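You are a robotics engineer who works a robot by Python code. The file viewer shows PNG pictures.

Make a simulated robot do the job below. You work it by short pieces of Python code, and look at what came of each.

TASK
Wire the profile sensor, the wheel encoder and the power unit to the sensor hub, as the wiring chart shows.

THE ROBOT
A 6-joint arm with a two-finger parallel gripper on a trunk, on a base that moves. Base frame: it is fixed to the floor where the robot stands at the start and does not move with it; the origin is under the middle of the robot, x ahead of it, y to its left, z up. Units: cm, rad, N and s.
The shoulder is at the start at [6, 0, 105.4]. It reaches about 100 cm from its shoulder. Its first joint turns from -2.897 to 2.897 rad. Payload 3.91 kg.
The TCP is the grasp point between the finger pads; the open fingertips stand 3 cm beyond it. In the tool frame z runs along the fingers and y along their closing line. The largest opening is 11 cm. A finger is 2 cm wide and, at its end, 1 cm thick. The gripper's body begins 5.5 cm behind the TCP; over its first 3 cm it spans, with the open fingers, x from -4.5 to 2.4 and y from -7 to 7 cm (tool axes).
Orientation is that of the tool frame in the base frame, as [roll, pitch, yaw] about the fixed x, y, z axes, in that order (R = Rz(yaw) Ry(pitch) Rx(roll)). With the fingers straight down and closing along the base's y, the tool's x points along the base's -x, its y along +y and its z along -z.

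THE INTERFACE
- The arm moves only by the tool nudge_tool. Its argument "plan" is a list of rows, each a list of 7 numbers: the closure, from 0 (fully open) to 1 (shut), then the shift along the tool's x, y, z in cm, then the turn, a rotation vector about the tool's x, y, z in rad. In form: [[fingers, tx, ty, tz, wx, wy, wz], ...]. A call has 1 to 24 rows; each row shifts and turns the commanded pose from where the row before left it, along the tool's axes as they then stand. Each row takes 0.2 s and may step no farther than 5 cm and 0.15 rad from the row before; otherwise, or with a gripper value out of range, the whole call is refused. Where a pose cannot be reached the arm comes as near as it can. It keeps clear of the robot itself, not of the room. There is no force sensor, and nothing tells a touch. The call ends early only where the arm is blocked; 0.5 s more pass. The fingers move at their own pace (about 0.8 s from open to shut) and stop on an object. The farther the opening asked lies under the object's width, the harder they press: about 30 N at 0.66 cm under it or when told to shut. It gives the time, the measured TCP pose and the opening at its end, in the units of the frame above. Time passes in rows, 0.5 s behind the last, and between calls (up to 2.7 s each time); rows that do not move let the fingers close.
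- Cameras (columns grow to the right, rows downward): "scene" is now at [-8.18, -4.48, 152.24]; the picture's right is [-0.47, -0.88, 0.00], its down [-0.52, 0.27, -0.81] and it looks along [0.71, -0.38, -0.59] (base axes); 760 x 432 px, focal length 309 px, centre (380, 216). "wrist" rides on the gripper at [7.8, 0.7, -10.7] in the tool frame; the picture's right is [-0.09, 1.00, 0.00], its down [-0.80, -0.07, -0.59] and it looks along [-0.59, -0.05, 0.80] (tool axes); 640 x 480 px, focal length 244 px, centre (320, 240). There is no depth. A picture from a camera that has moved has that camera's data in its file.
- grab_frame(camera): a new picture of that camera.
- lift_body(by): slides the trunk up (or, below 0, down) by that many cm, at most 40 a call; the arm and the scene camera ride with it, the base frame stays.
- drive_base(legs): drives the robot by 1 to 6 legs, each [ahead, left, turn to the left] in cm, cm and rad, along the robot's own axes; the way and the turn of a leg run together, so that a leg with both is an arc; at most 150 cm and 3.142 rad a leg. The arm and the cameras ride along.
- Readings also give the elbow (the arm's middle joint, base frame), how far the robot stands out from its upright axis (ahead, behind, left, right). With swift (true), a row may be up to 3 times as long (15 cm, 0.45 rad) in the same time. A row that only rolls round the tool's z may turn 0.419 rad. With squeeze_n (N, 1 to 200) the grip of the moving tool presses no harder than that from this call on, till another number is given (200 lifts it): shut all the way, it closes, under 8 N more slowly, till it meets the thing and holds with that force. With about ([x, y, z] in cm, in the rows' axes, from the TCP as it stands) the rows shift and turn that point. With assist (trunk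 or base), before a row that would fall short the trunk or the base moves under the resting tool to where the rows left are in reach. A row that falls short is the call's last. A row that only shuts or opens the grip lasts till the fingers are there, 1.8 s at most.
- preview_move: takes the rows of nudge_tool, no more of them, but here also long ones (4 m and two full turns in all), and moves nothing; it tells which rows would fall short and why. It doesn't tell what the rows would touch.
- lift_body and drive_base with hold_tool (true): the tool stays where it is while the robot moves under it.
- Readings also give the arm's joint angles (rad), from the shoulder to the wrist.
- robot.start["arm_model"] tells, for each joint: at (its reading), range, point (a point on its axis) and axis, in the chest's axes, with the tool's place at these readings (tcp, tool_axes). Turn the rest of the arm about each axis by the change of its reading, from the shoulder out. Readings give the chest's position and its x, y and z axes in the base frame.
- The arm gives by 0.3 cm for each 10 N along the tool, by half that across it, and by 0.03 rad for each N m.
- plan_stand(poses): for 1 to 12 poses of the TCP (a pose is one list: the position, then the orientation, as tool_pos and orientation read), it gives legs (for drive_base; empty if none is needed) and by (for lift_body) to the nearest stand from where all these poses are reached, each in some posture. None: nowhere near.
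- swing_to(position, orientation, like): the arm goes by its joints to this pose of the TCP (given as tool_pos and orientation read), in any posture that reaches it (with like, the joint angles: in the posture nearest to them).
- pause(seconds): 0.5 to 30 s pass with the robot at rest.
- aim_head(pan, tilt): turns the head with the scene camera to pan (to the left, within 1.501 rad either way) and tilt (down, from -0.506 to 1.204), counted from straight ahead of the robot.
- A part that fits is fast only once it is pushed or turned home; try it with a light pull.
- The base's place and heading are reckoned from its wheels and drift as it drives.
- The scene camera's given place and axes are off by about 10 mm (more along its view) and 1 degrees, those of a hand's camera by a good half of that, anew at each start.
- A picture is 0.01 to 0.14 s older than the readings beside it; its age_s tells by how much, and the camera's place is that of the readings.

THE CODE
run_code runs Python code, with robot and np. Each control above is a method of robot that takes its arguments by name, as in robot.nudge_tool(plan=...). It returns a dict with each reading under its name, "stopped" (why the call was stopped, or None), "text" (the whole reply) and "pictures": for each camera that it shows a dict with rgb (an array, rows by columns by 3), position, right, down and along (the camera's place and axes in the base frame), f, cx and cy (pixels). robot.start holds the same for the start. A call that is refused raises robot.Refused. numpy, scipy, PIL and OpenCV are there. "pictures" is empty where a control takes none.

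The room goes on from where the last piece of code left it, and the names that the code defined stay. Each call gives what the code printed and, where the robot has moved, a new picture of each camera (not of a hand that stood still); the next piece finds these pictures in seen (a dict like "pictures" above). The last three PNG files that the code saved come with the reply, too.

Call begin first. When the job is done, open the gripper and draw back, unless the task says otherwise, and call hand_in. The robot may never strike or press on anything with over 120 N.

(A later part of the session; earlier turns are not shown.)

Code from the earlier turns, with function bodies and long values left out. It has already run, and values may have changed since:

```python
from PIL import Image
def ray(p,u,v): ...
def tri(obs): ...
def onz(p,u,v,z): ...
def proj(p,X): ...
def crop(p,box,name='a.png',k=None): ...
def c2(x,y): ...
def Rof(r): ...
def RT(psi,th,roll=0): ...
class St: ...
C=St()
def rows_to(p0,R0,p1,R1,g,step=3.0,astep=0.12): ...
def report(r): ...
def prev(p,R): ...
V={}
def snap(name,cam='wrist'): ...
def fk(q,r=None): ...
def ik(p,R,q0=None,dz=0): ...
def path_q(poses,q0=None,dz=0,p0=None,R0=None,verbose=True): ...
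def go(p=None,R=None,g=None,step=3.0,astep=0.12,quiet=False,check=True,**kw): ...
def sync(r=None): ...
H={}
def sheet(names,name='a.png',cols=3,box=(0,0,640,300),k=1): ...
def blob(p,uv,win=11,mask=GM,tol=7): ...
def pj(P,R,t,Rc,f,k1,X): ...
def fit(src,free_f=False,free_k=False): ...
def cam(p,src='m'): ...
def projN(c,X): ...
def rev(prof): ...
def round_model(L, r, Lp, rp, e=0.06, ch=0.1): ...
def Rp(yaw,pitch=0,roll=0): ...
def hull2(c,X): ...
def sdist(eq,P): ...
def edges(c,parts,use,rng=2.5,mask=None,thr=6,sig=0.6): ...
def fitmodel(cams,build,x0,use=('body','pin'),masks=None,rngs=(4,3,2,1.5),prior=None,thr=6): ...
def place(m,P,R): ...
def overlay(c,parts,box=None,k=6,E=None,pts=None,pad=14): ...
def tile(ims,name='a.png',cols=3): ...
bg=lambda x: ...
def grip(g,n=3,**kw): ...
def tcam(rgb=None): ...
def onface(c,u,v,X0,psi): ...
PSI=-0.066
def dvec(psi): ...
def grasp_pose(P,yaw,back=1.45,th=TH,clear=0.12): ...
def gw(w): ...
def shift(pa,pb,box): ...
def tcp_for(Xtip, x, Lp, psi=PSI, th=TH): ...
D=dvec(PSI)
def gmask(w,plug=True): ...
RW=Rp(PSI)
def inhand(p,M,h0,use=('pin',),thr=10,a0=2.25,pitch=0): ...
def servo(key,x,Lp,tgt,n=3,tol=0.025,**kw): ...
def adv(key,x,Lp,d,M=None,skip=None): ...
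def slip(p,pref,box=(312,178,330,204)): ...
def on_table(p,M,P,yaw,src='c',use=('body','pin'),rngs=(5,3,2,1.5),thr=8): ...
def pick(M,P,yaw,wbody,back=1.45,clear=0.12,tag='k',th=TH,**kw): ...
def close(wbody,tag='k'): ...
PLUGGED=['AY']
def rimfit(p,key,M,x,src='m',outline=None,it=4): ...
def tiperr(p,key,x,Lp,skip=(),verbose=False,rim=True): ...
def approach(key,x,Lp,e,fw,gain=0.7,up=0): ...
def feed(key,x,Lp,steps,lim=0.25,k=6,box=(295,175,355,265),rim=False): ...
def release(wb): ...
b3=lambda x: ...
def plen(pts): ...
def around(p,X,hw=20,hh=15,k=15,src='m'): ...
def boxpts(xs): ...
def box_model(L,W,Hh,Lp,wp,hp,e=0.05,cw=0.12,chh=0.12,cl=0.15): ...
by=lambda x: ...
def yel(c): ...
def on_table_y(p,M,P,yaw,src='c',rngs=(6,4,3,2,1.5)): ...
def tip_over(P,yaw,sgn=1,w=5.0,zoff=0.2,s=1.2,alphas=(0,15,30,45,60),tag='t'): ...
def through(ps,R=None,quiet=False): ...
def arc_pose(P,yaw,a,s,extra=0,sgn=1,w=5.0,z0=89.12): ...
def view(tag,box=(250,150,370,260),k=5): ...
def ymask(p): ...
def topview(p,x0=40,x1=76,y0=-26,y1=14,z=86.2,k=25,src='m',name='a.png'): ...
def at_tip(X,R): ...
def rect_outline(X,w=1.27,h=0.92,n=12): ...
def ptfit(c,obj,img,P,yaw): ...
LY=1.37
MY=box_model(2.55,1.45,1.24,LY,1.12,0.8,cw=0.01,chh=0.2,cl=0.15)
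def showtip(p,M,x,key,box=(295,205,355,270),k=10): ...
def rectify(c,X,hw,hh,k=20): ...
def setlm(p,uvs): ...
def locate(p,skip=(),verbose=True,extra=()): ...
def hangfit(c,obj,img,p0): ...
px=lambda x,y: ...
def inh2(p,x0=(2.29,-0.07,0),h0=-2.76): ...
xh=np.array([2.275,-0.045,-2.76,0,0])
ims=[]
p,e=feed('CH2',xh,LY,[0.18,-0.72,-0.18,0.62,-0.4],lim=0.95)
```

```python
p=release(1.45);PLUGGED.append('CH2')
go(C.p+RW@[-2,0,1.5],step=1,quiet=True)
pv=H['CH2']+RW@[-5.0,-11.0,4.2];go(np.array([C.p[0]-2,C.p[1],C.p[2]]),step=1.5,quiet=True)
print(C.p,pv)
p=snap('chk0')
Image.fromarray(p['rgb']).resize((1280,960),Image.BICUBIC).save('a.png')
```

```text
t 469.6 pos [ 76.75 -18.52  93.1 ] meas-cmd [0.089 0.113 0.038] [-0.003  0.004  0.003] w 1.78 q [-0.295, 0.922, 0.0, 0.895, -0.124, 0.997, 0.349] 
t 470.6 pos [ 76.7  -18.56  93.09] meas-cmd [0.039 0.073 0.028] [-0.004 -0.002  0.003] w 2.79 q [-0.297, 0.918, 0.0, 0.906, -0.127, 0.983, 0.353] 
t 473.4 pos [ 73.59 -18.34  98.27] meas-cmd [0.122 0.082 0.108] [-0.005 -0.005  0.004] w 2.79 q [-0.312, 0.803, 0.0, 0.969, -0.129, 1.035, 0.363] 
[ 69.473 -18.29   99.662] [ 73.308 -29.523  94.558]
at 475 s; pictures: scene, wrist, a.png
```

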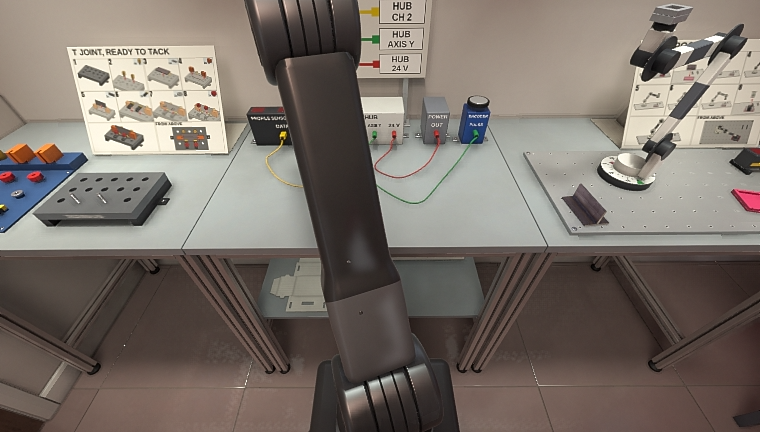

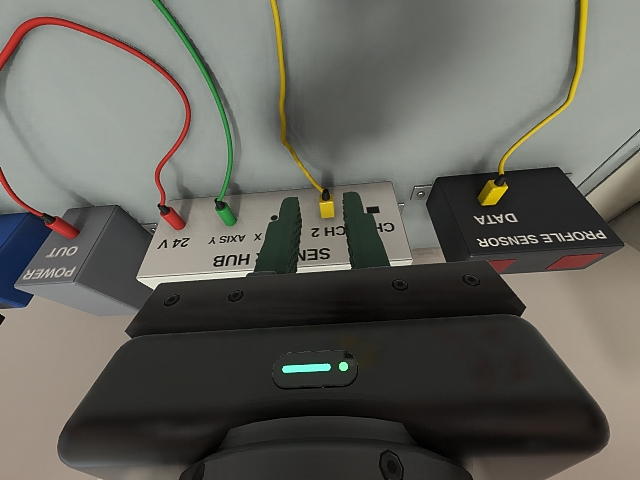

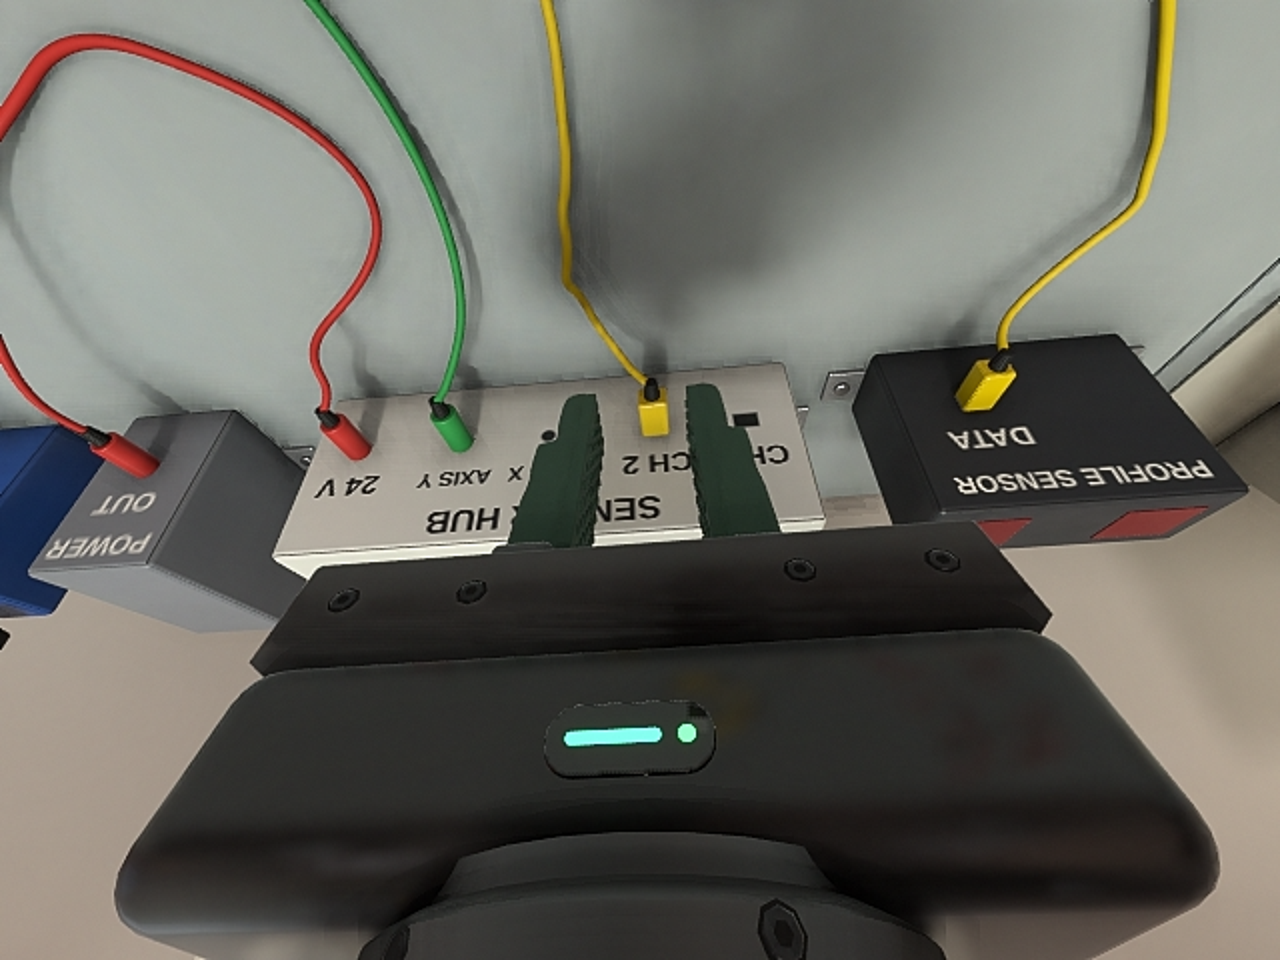

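```python
for k in V:
    if k.startswith('side'):print(k,V[k]['cp'],V[k]['position'],V[k]['along'],V[k]['q'])
print({k:v for k,v in H.items()})
# chart plane from two views
Image.fromarray(V['side2']['rgb']).resize((1280,960),Image.BICUBIC).save('a.png')
```

```text
side1 [ 66. -50. 100.] [ 59.04 -40.12 105.77] [ 0.522 -0.743 -0.419] [0.105, 0.682, 0.0, 1.22, -0.428, 0.897, 0.953]
side2 [72. -3. 99.] [ 64.07 -11.79 105.35] [ 0.58   0.668 -0.465] [-0.424, 0.831, 0.0, 0.85, 0.264, 1.084, -0.621]
{'V24': array([ 77.901, -35.84 ,  90.358]), 'AY': array([ 78.297, -29.853,  90.358]), 'AX': array([ 78.627, -24.863,  90.358]), 'CH1': array([ 79.352, -13.887,  90.358]), 'POW': array([ 77.044, -48.811,  90.358]), 'ENC': array([ 76.253, -60.785,  90.358]), 'DAT': array([80.142, -1.934, 90.373]), 'CH2': array([ 79.023, -18.877,  90.358]), 'L0': array([ 76.256, -60.736,  92.708]), 'L1': array([ 77.91 , -35.71 ,  92.712])}
at 475 s; pictures: a.png
```

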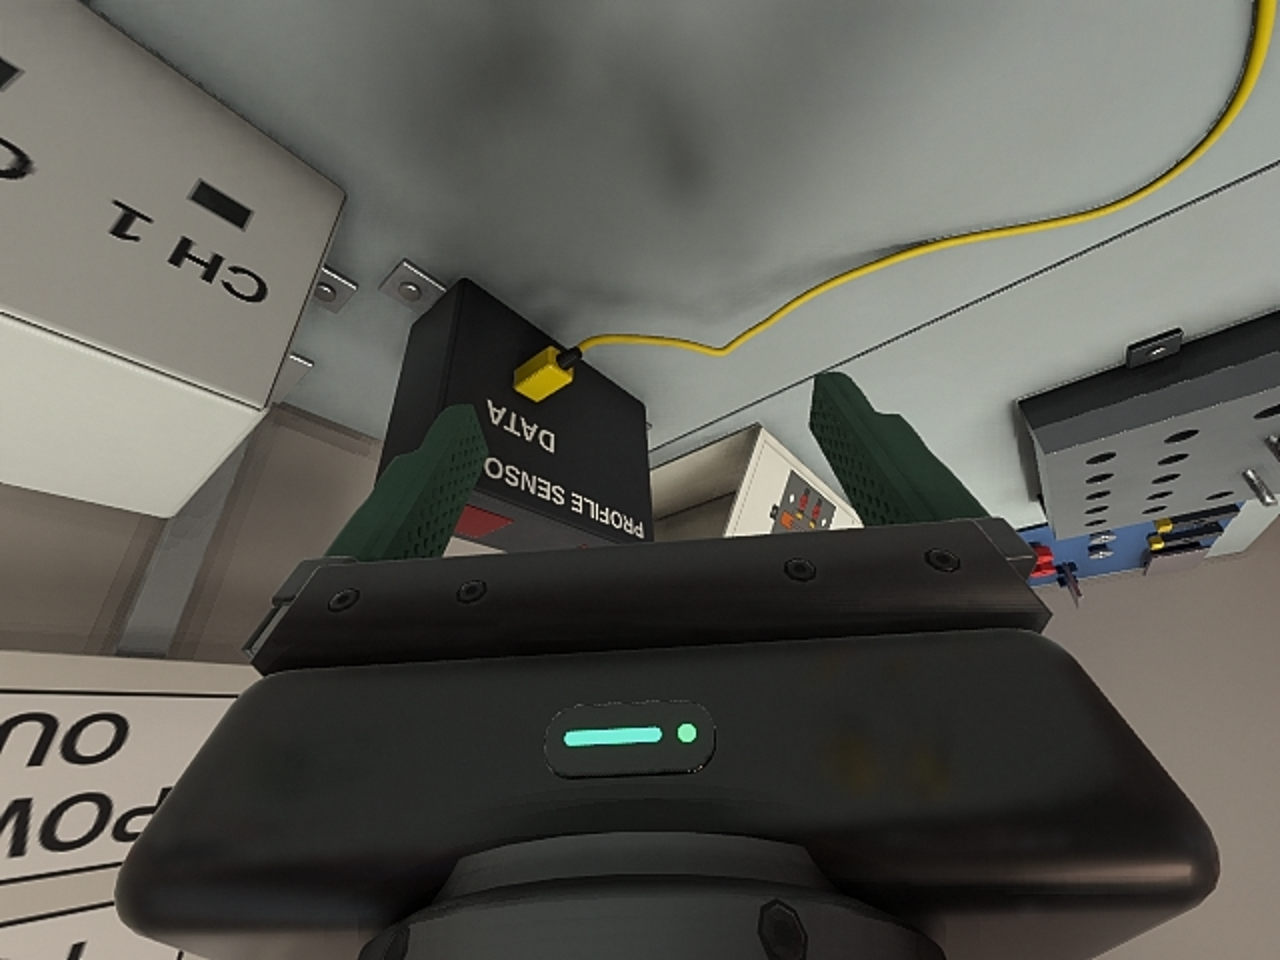

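```python
def tri2(ca,ua,cb,ub):
    o1,d1=ray(ca,*ua);o2,d2=ray(cb,*ub);t=np.linalg.lstsq(np.c_[d1,-d2],o2-o1,rcond=None)[0];return o1+d1*t[0],o2+d2*t[1]
# the O of POWER OUT's 'OUT'
print(tri2(cam(V['side2']),(95/2,735/2),cam(V['m0']),(1105/2,617/2)))
print(onz(cam(V['side2']),275/2,405/2,85.95))
Rv=RT(PSI-np.pi/2,0.0)
path_q([(np.array([66,-19,103.]),Rv),(np.array([74.0,-19,101.]),Rv)])
```

```text
(array([ 92.23 , -11.241, 104.592]), array([ 92.236, -11.225, 104.749]))
[97.049 -9.159 85.95 ]
end q [-0.271  0.982  0.503 -0.001  1.656  1.849] margin [2.521 1.078 0.468 2.705 0.351 1.125] min|q5| 1.04 res 0.0
at 475 s; pictures: none, as the robot has not moved
```

```python
go(np.array([66,-19,103.5]),step=2,quiet=True)
go(np.array([66,-19,103.5]),Rv,step=2,astep=0.12,quiet=True)
go(np.array([74.5,-19,102.0]),Rv,step=1.5)
p=snap('gz1')
tile([around(p,H[k]-1.0*D,hw=26,hh=20,k=12) for k in('DAT','CH2','AY','V24')],cols=2)
```

```text
t 481.2 pos [ 74.4  -19.04 102.26] meas-cmd [-0.1  -0.04  0.26] [-0.001 -0.001  0.005] w 2.79 q [-0.269, 0.991, 0.0, 0.449, -0.003, 1.698, 1.843]
at 481 s; pictures: scene, wrist, a.png
```

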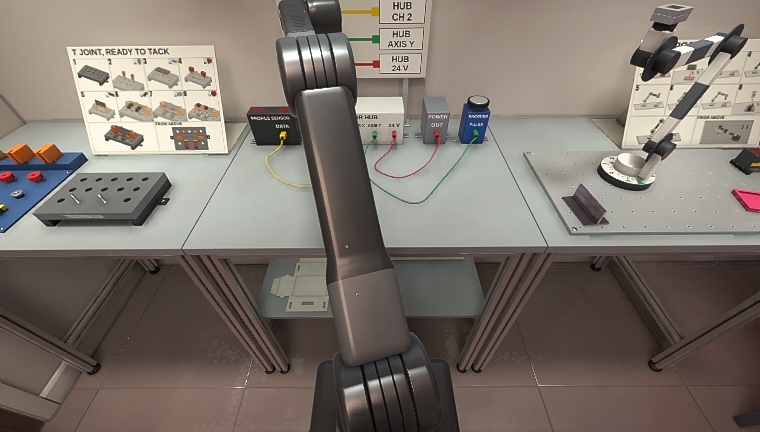

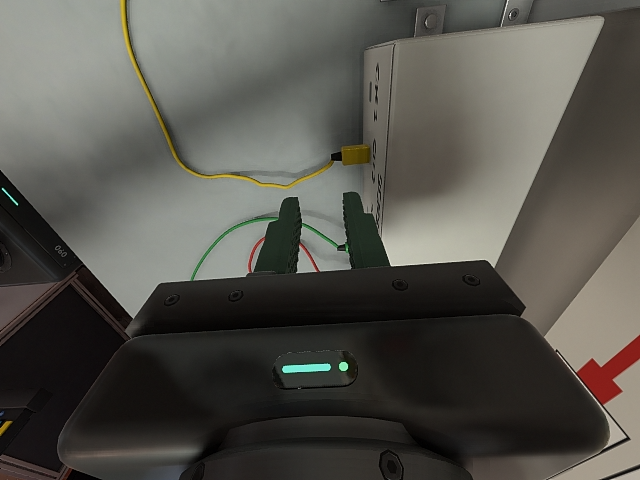

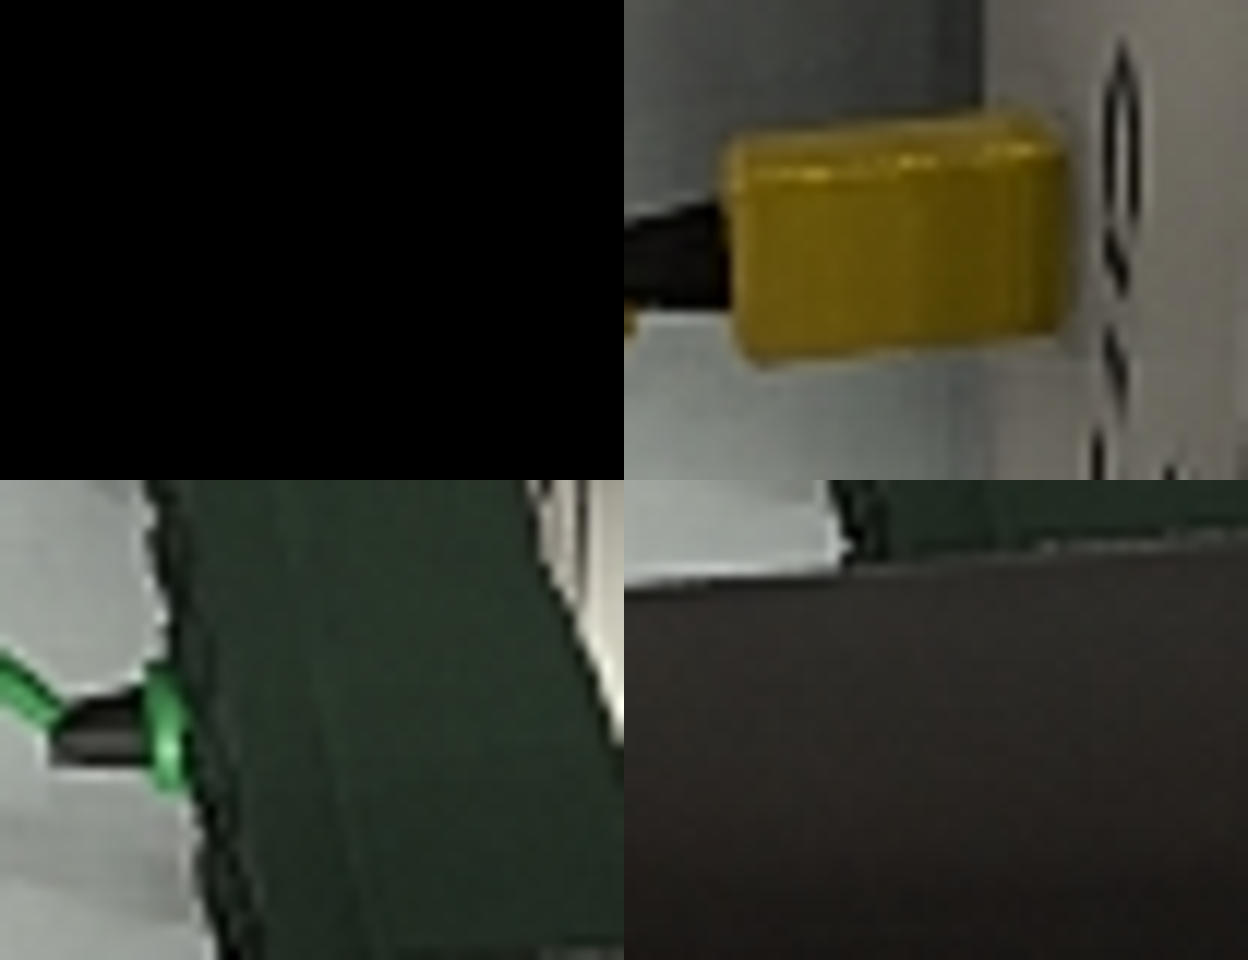

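```python
poses=[np.array([75.1,-10.5,102.0]),np.array([73.2,-37.5,102.0]),np.array([71.0,-50,103.0])]
path_q([(q,Rv) for q in poses])
ims=[]
go(poses[0],Rv,step=1.5);p=snap('gz2');ims.append(around(p,H['DAT']-1.0*D,hw=26,hh=20,k=12))
go(poses[1],Rv,step=2);p=snap('gz3');ims+=[around(p,H[k]-1.0*D,hw=26,hh=20,k=12) for k in('AY','V24')]
tile(ims,cols=3)
```

```text
end q [ 0.179  0.988  0.437 -0.     1.715  1.4  ] margin [2.478 0.979 0.251 2.861 0.233 1.039] min|q5| 1.66 res 0.0
t 483.0 pos [ 75.13 -10.57 102.14] meas-cmd [ 0.03 -0.07  0.14] [-0.003 -0.     0.003] w 2.79 q [-0.382, 1.082, 0.0, 0.278, -0.003, 1.782, 1.957] 
t 486.8 pos [ 73.23 -37.36 102.16] meas-cmd [0.03 0.14 0.16] [-0.001 -0.001  0.003] w 2.79 q [-0.005, 0.958, 0.0, 0.513, -0.002, 1.667, 1.58]
at 487 s; pictures: scene, wrist, a.png
```

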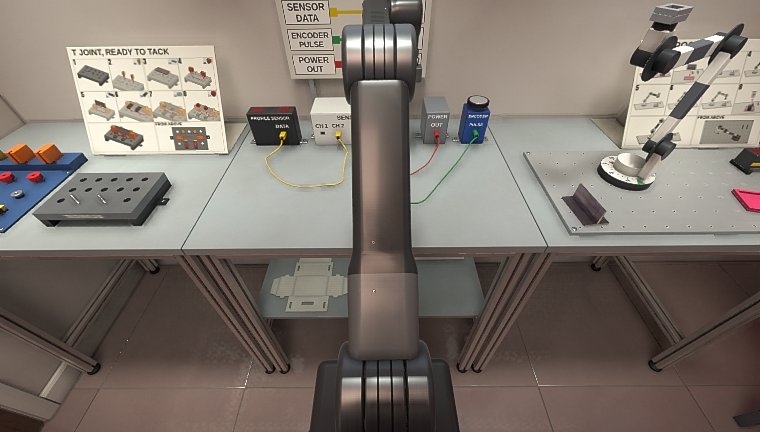

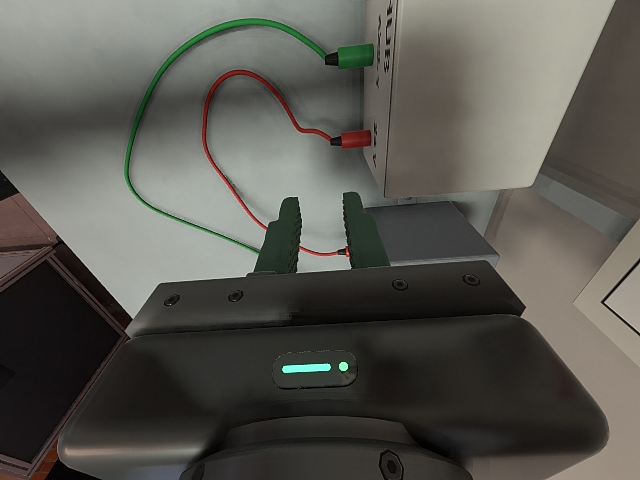

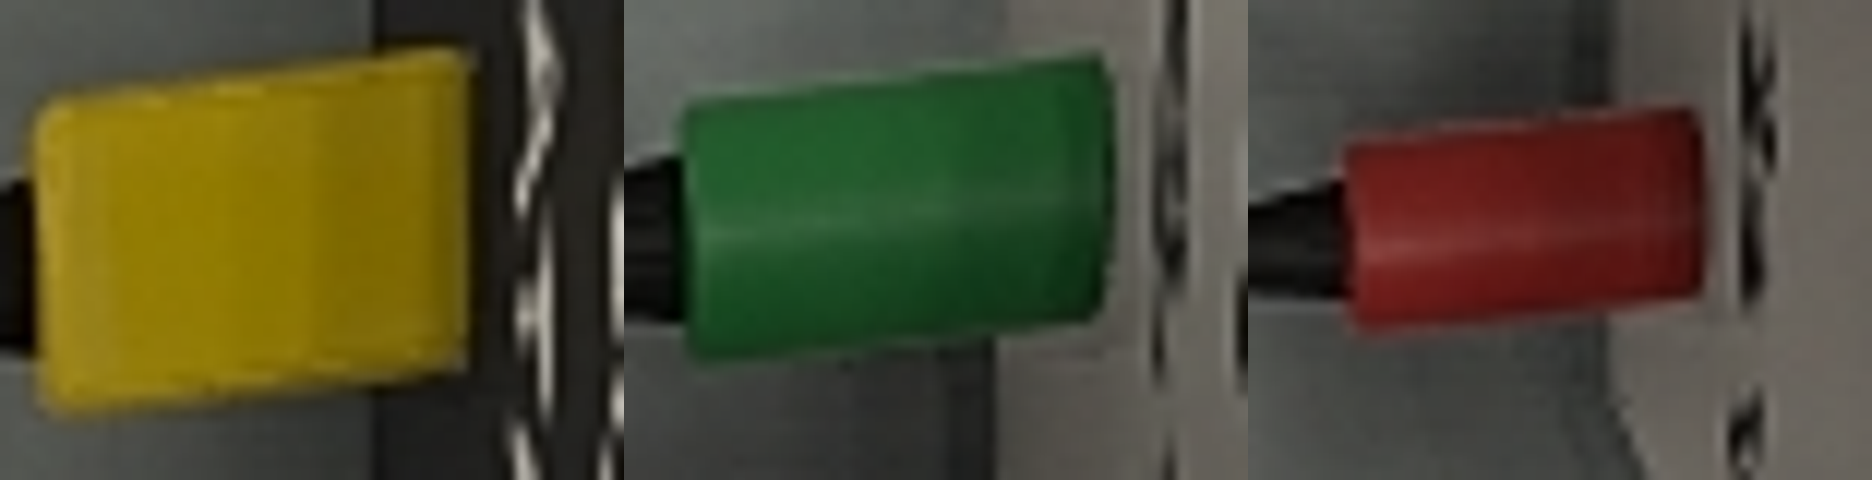

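```python
Rv2=RT(PSI-np.pi/2,0.0)
pA=np.array([70.6,-57.5,103.3])
path_q([(np.array([71.5,-42,103.3]),Rv2),(pA,Rv2)])
go(np.array([71.5,-42,103.3]),Rv2,step=1.5,quiet=True);go(pA,Rv2,step=1.5);p=snap('gz4')
tile([around(p,H[k]-1.0*D,hw=26,hh=20,k=14) for k in('POW','ENC')],cols=2)
```

```text
end q [ 0.283  1.09   0.224 -0.     1.825  1.295] margin [2.579 0.969 0.19  2.861 0.182 1.453] min|q5| 1.67 res 0.0
t 490.6 pos [ 70.62 -57.57 103.35] meas-cmd [ 0.02 -0.07  0.05] [ 0.001 -0.001  0.003] w 2.79 q [0.284, 1.086, 0.0, 0.232, 0.0, 1.819, 1.292]
at 491 s; pictures: scene, wrist, a.png
```

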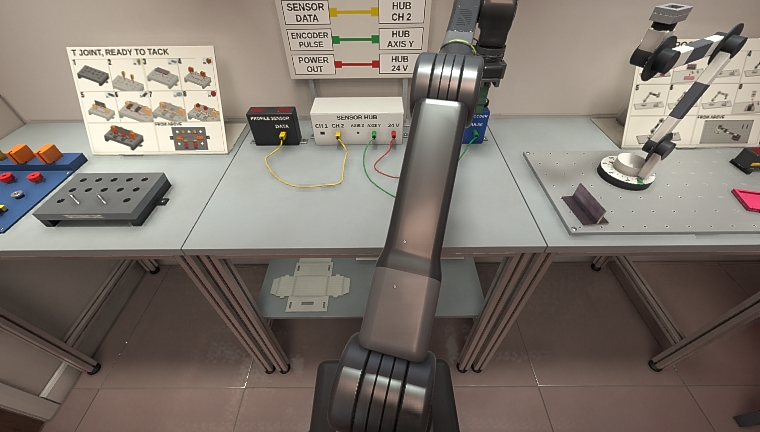

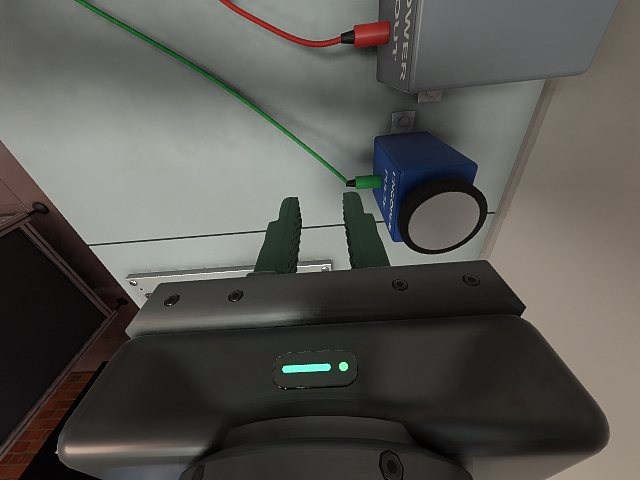

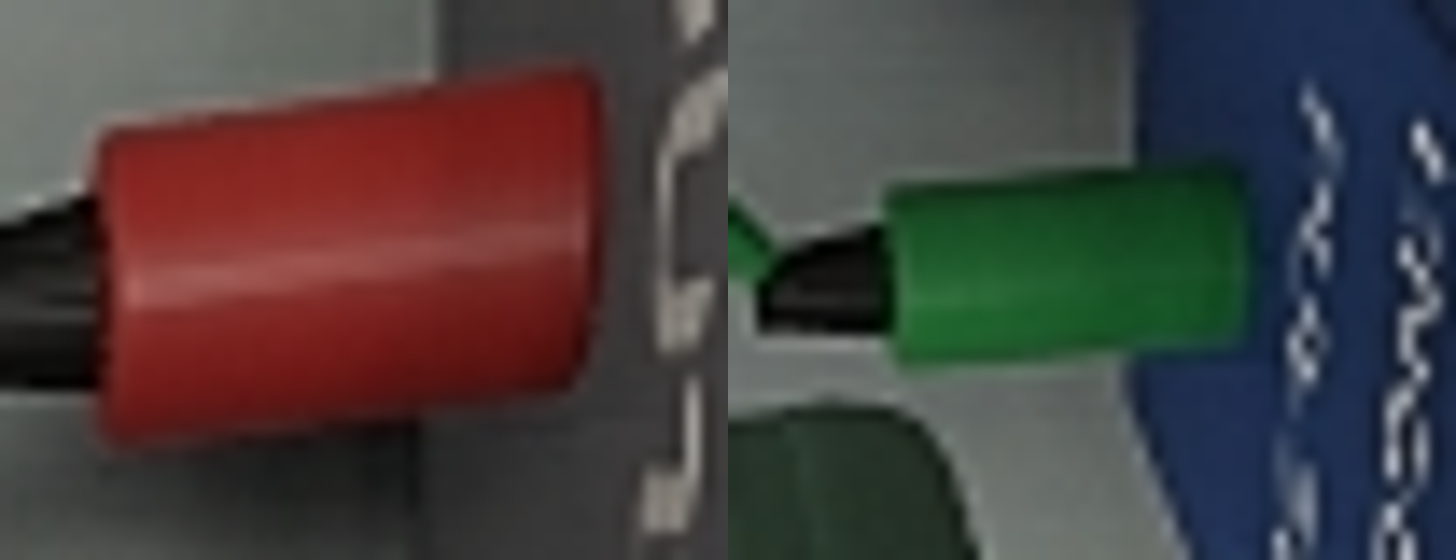

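```python
Rf=RT(-0.6,0.2)
path_q([(np.array([58,-55,106.]),Rv2),(np.array([42,-56,110.]),Rf)])
go(np.array([58,-55,106.]),Rv2,step=2,quiet=True)
go(np.array([42,-56,110.]),Rf,g=0.0,step=2)
robot.pause(seconds=2)
s=snap('fin','scene');print(s['along'])
Image.fromarray(s['rgb']).crop((220,0,520,230)).resize((1500,1150),Image.BICUBIC).save('a.png')
```

```text
end q [ 0.451  0.274  1.38  -0.02   1.286  0.095] margin [2.412 1.07  0.37  2.815 0.262 1.71 ] min|q5| 1.29 res 0.0
t 495.0 pos [ 42.05 -55.79 110.23] meas-cmd [0.05 0.21 0.23] [-0.005 -0.003  0.004] w 11.02 q [0.45, 0.272, 0.0, 1.384, -0.021, 1.281, 0.091] 
[ 0.696 -0.041 -0.717]
at 497 s; pictures: scene, wrist, a.png
```

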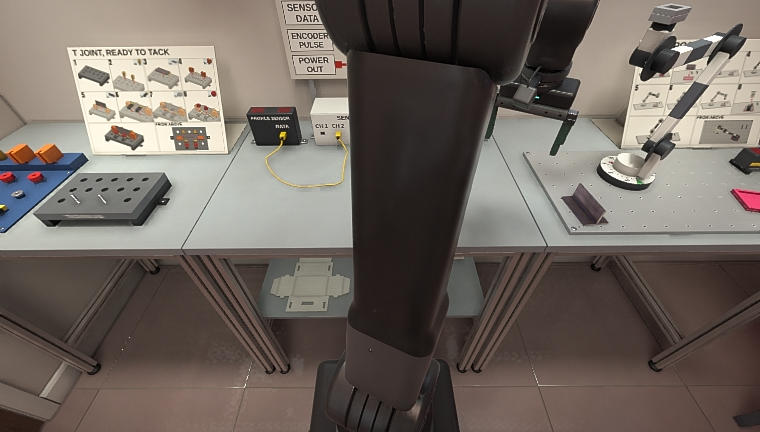

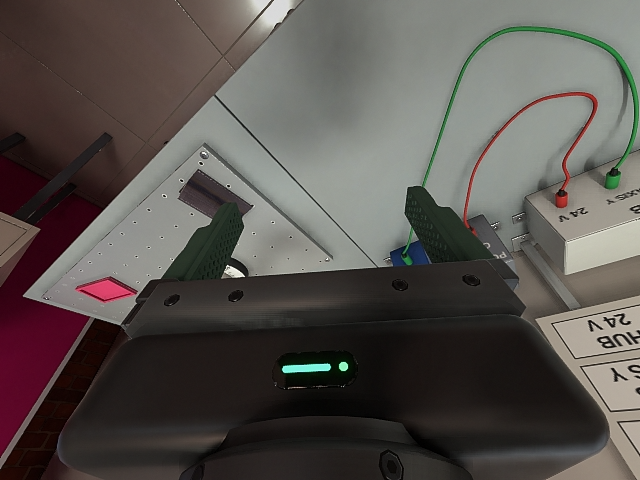

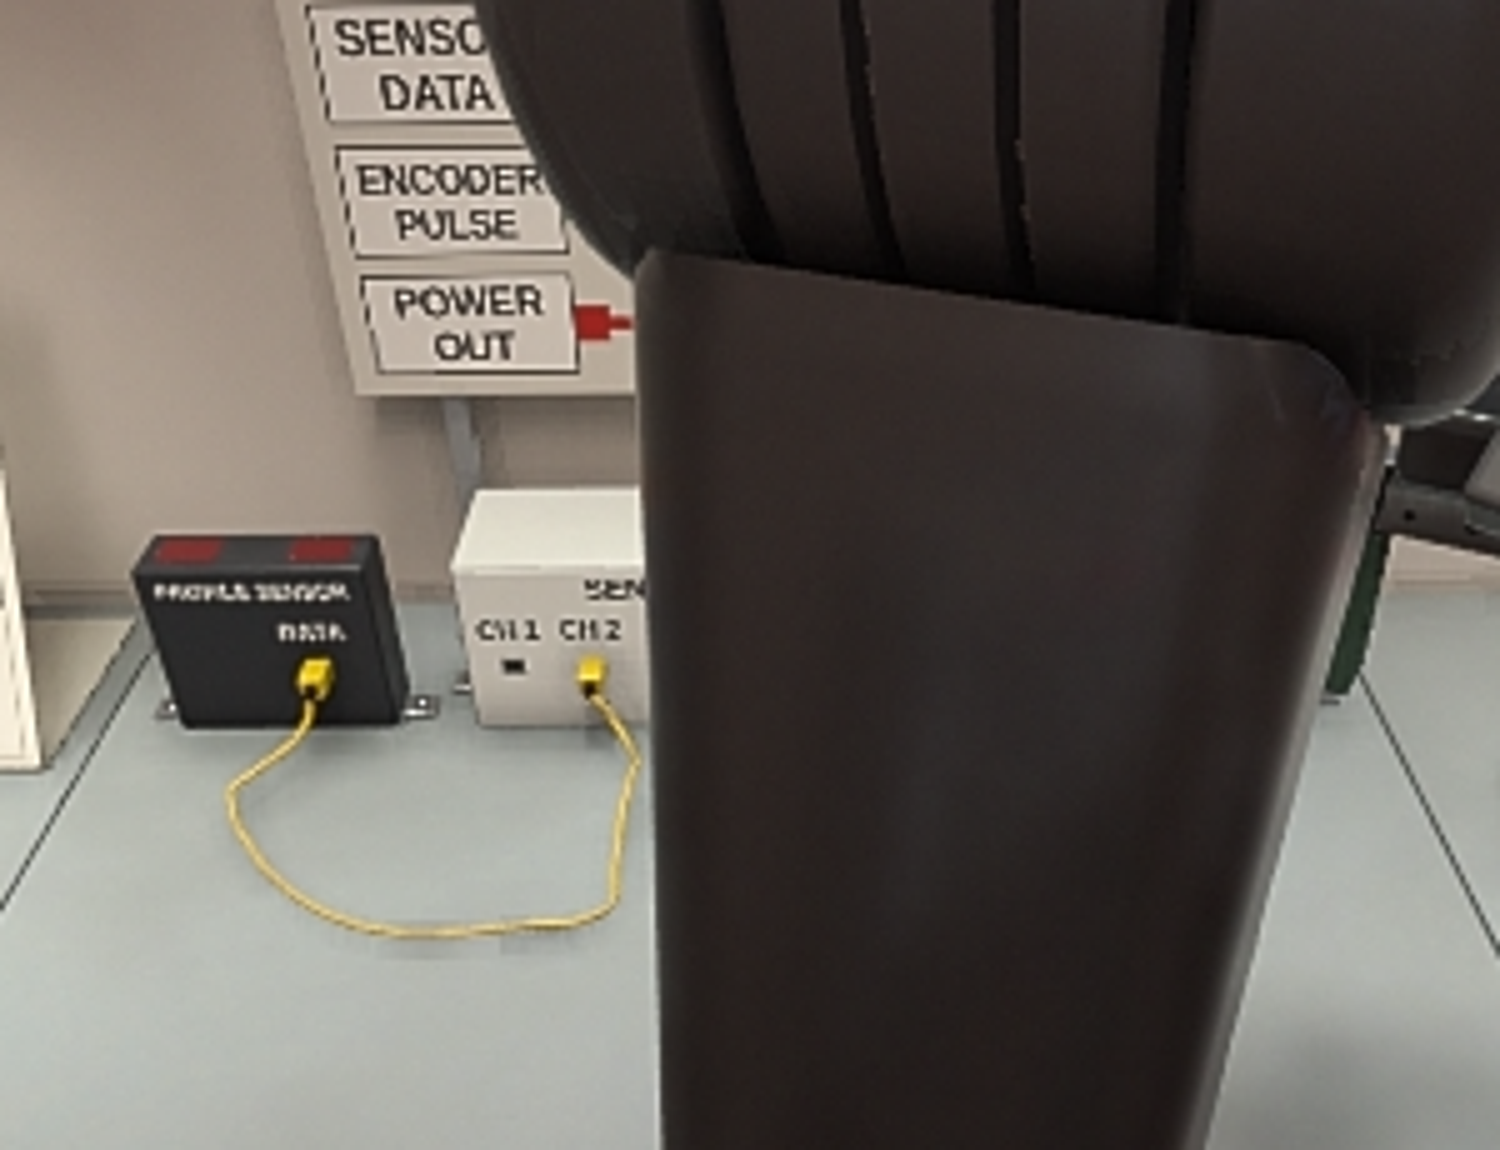

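```python
Rf=RT(PSI,0.7)
path_q([(np.array([46,-30,114.]),Rf)])
go(np.array([46,-30,114.]),Rf,g=0.0,step=2)
p=snap('fin2')
Image.fromarray(p['rgb']).rotate(180).crop((80,200,560,480)).resize((1920,1120),Image.BICUBIC).save('a.png')
```

```text
end q [-0.225 -0.067  1.77  -0.219  0.764  0.338] margin [2.469 1.399 0.883 2.643 0.783 2.664] min|q5| 0.76 res 0.0
t 501.0 pos [ 46.   -29.95 114.06] meas-cmd [0.   0.05 0.06] [ 0.002 -0.001 -0.003] w 11.02 q [-0.218, -0.066, 0.0, 1.766, -0.211, 0.764, 0.33]
at 501 s; pictures: scene, wrist, a.png
```

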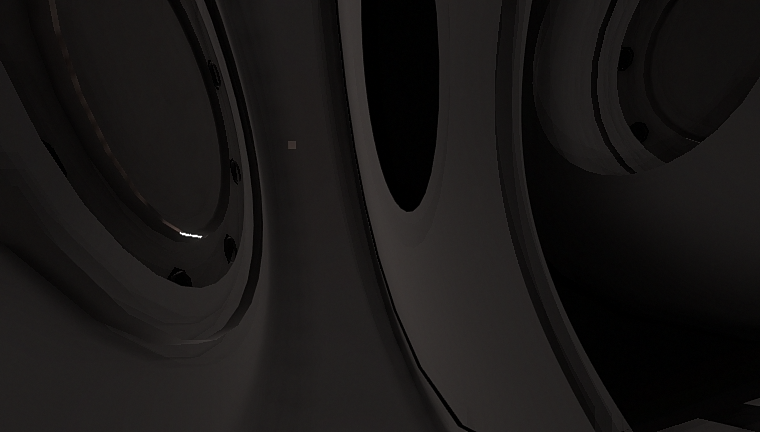

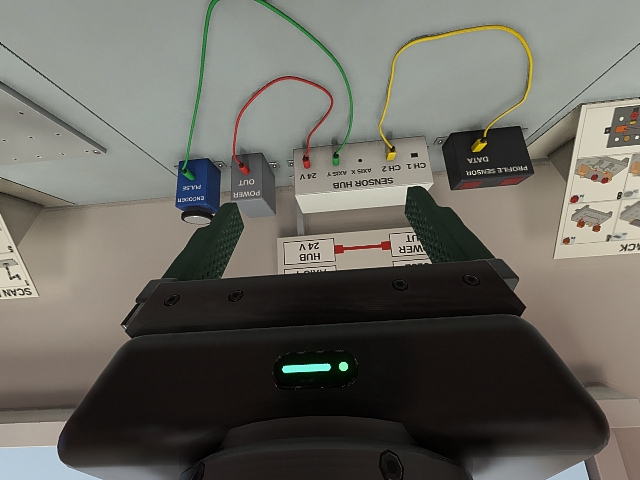

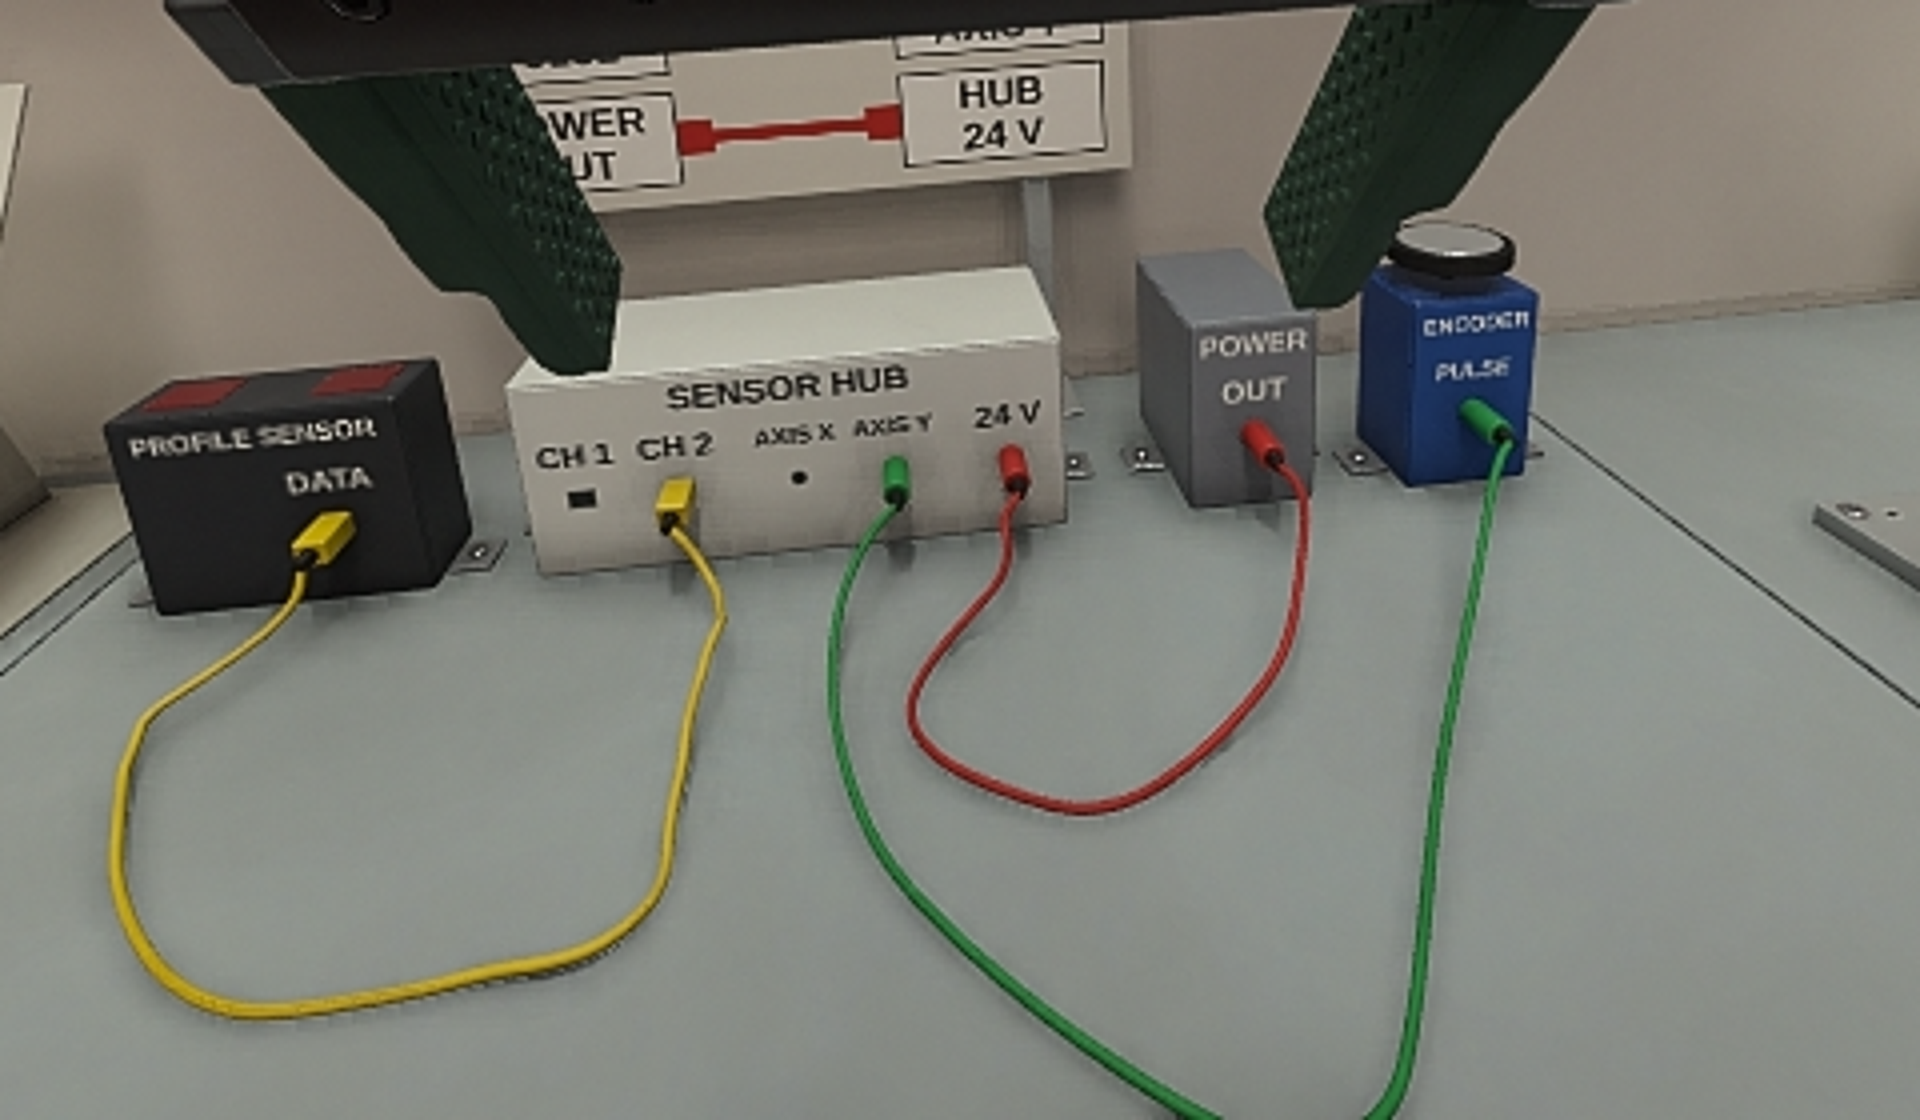

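```python
print(C.r['text'][:900])
Rf=RT(PSI,0.4)
path_q([(np.array([57,-28,108.]),Rf)])
r=go(np.array([57,-28,108.]),Rf,g=0.0,step=1.5);print(r['text'][:900])
```

```text
t: 501.0
tool_pos: [46.0, -29.95, 114.06]
orientation: [3.139, 0.701, 3.071]
grip_width: 11.02
joint angles: [-0.218, -0.066, 0.0, 1.766, -0.211, 0.764, 0.33]
elbow: [-3.26, -28.41, 138.09]
joints allow a turn about the tool's z of: [2.618, -3.316]
trunk travel left (down, up): [-36.9, 17.1]
robot x, y, heading: [-1.41, -26.79, -0.064]
stands out: [50.1, 28.0, 28.0, 28.0]
chest position: [-1.32, -26.89, 95.36]
chest axes: [[0.9983, -0.0578, 0.0], [0.0578, 0.9983, 0.0], [0.0, 0.0, 1.0]]
head pan, tilt: [-0.002, 0.799]
end q [-0.202  0.332  1.42  -0.098  1.     0.247] margin [2.644 1.482 0.946 2.673 1.007 2.687] min|q5| 0.8 res 0.0
t 503.7 pos [ 57.03 -27.78 108.13] meas-cmd [0.03 0.22 0.13] [-0.005 -0.005 -0.004] w 11.02 q [-0.204, 0.326, 0.0, 1.428, -0.105, 0.993, 0.255] 
t: 503.7
tool_pos: [57.03, -27.78, 108.13]
orientation: [-3.137, 0.405, 3.073]
grip_width: 11.02
joint angles: [-0.204, 0.326, 0.0, 1.428, -0.105, 0.993, 0.255]
elbow: [13.9, -25.96, 137.72]
joints allow a turn about the tool's z of: [2.618, -3.142]
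trunk travel left (down, up): [-36.9, 17.1]
robot x, y, heading: [-1.41, -26.79, -0.064]
stands out: [60.4, 28.0, 28.0, 28.0]
chest position: [-1.16, -26.88, 95.43]
chest axes: [[0.9983, -0.0578, -0.0007], [0.0578, 0.9983, -0.0002], [0.0008, 0.0001, 1.0]]
head pan, tilt: [-0.002, 0.799]
at 504 s; pictures: scene, wrist
```

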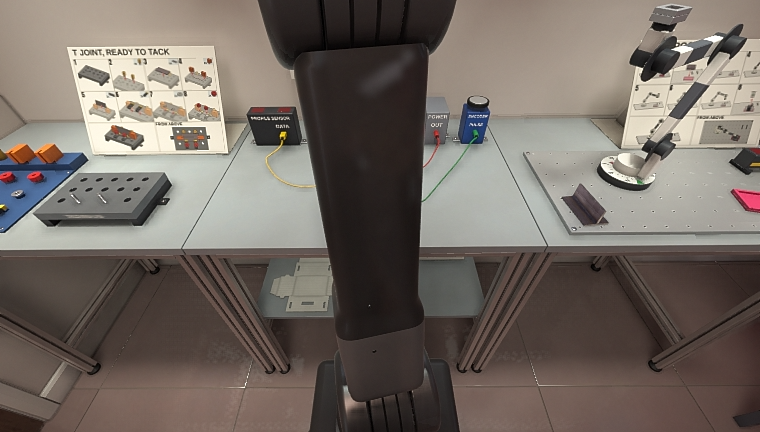

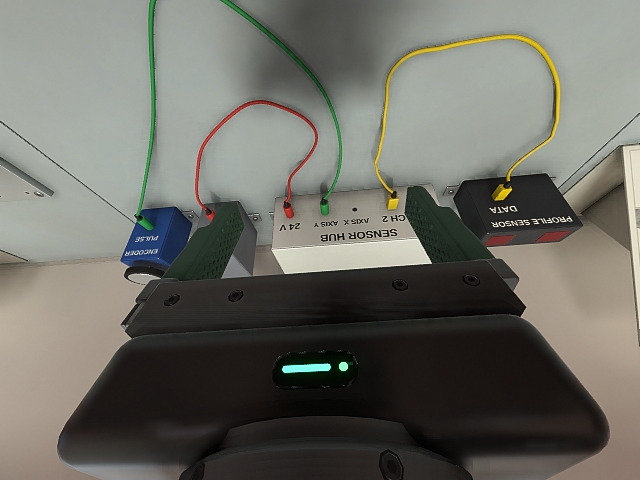

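Request:
hand_in()

```text
Handed in.
```

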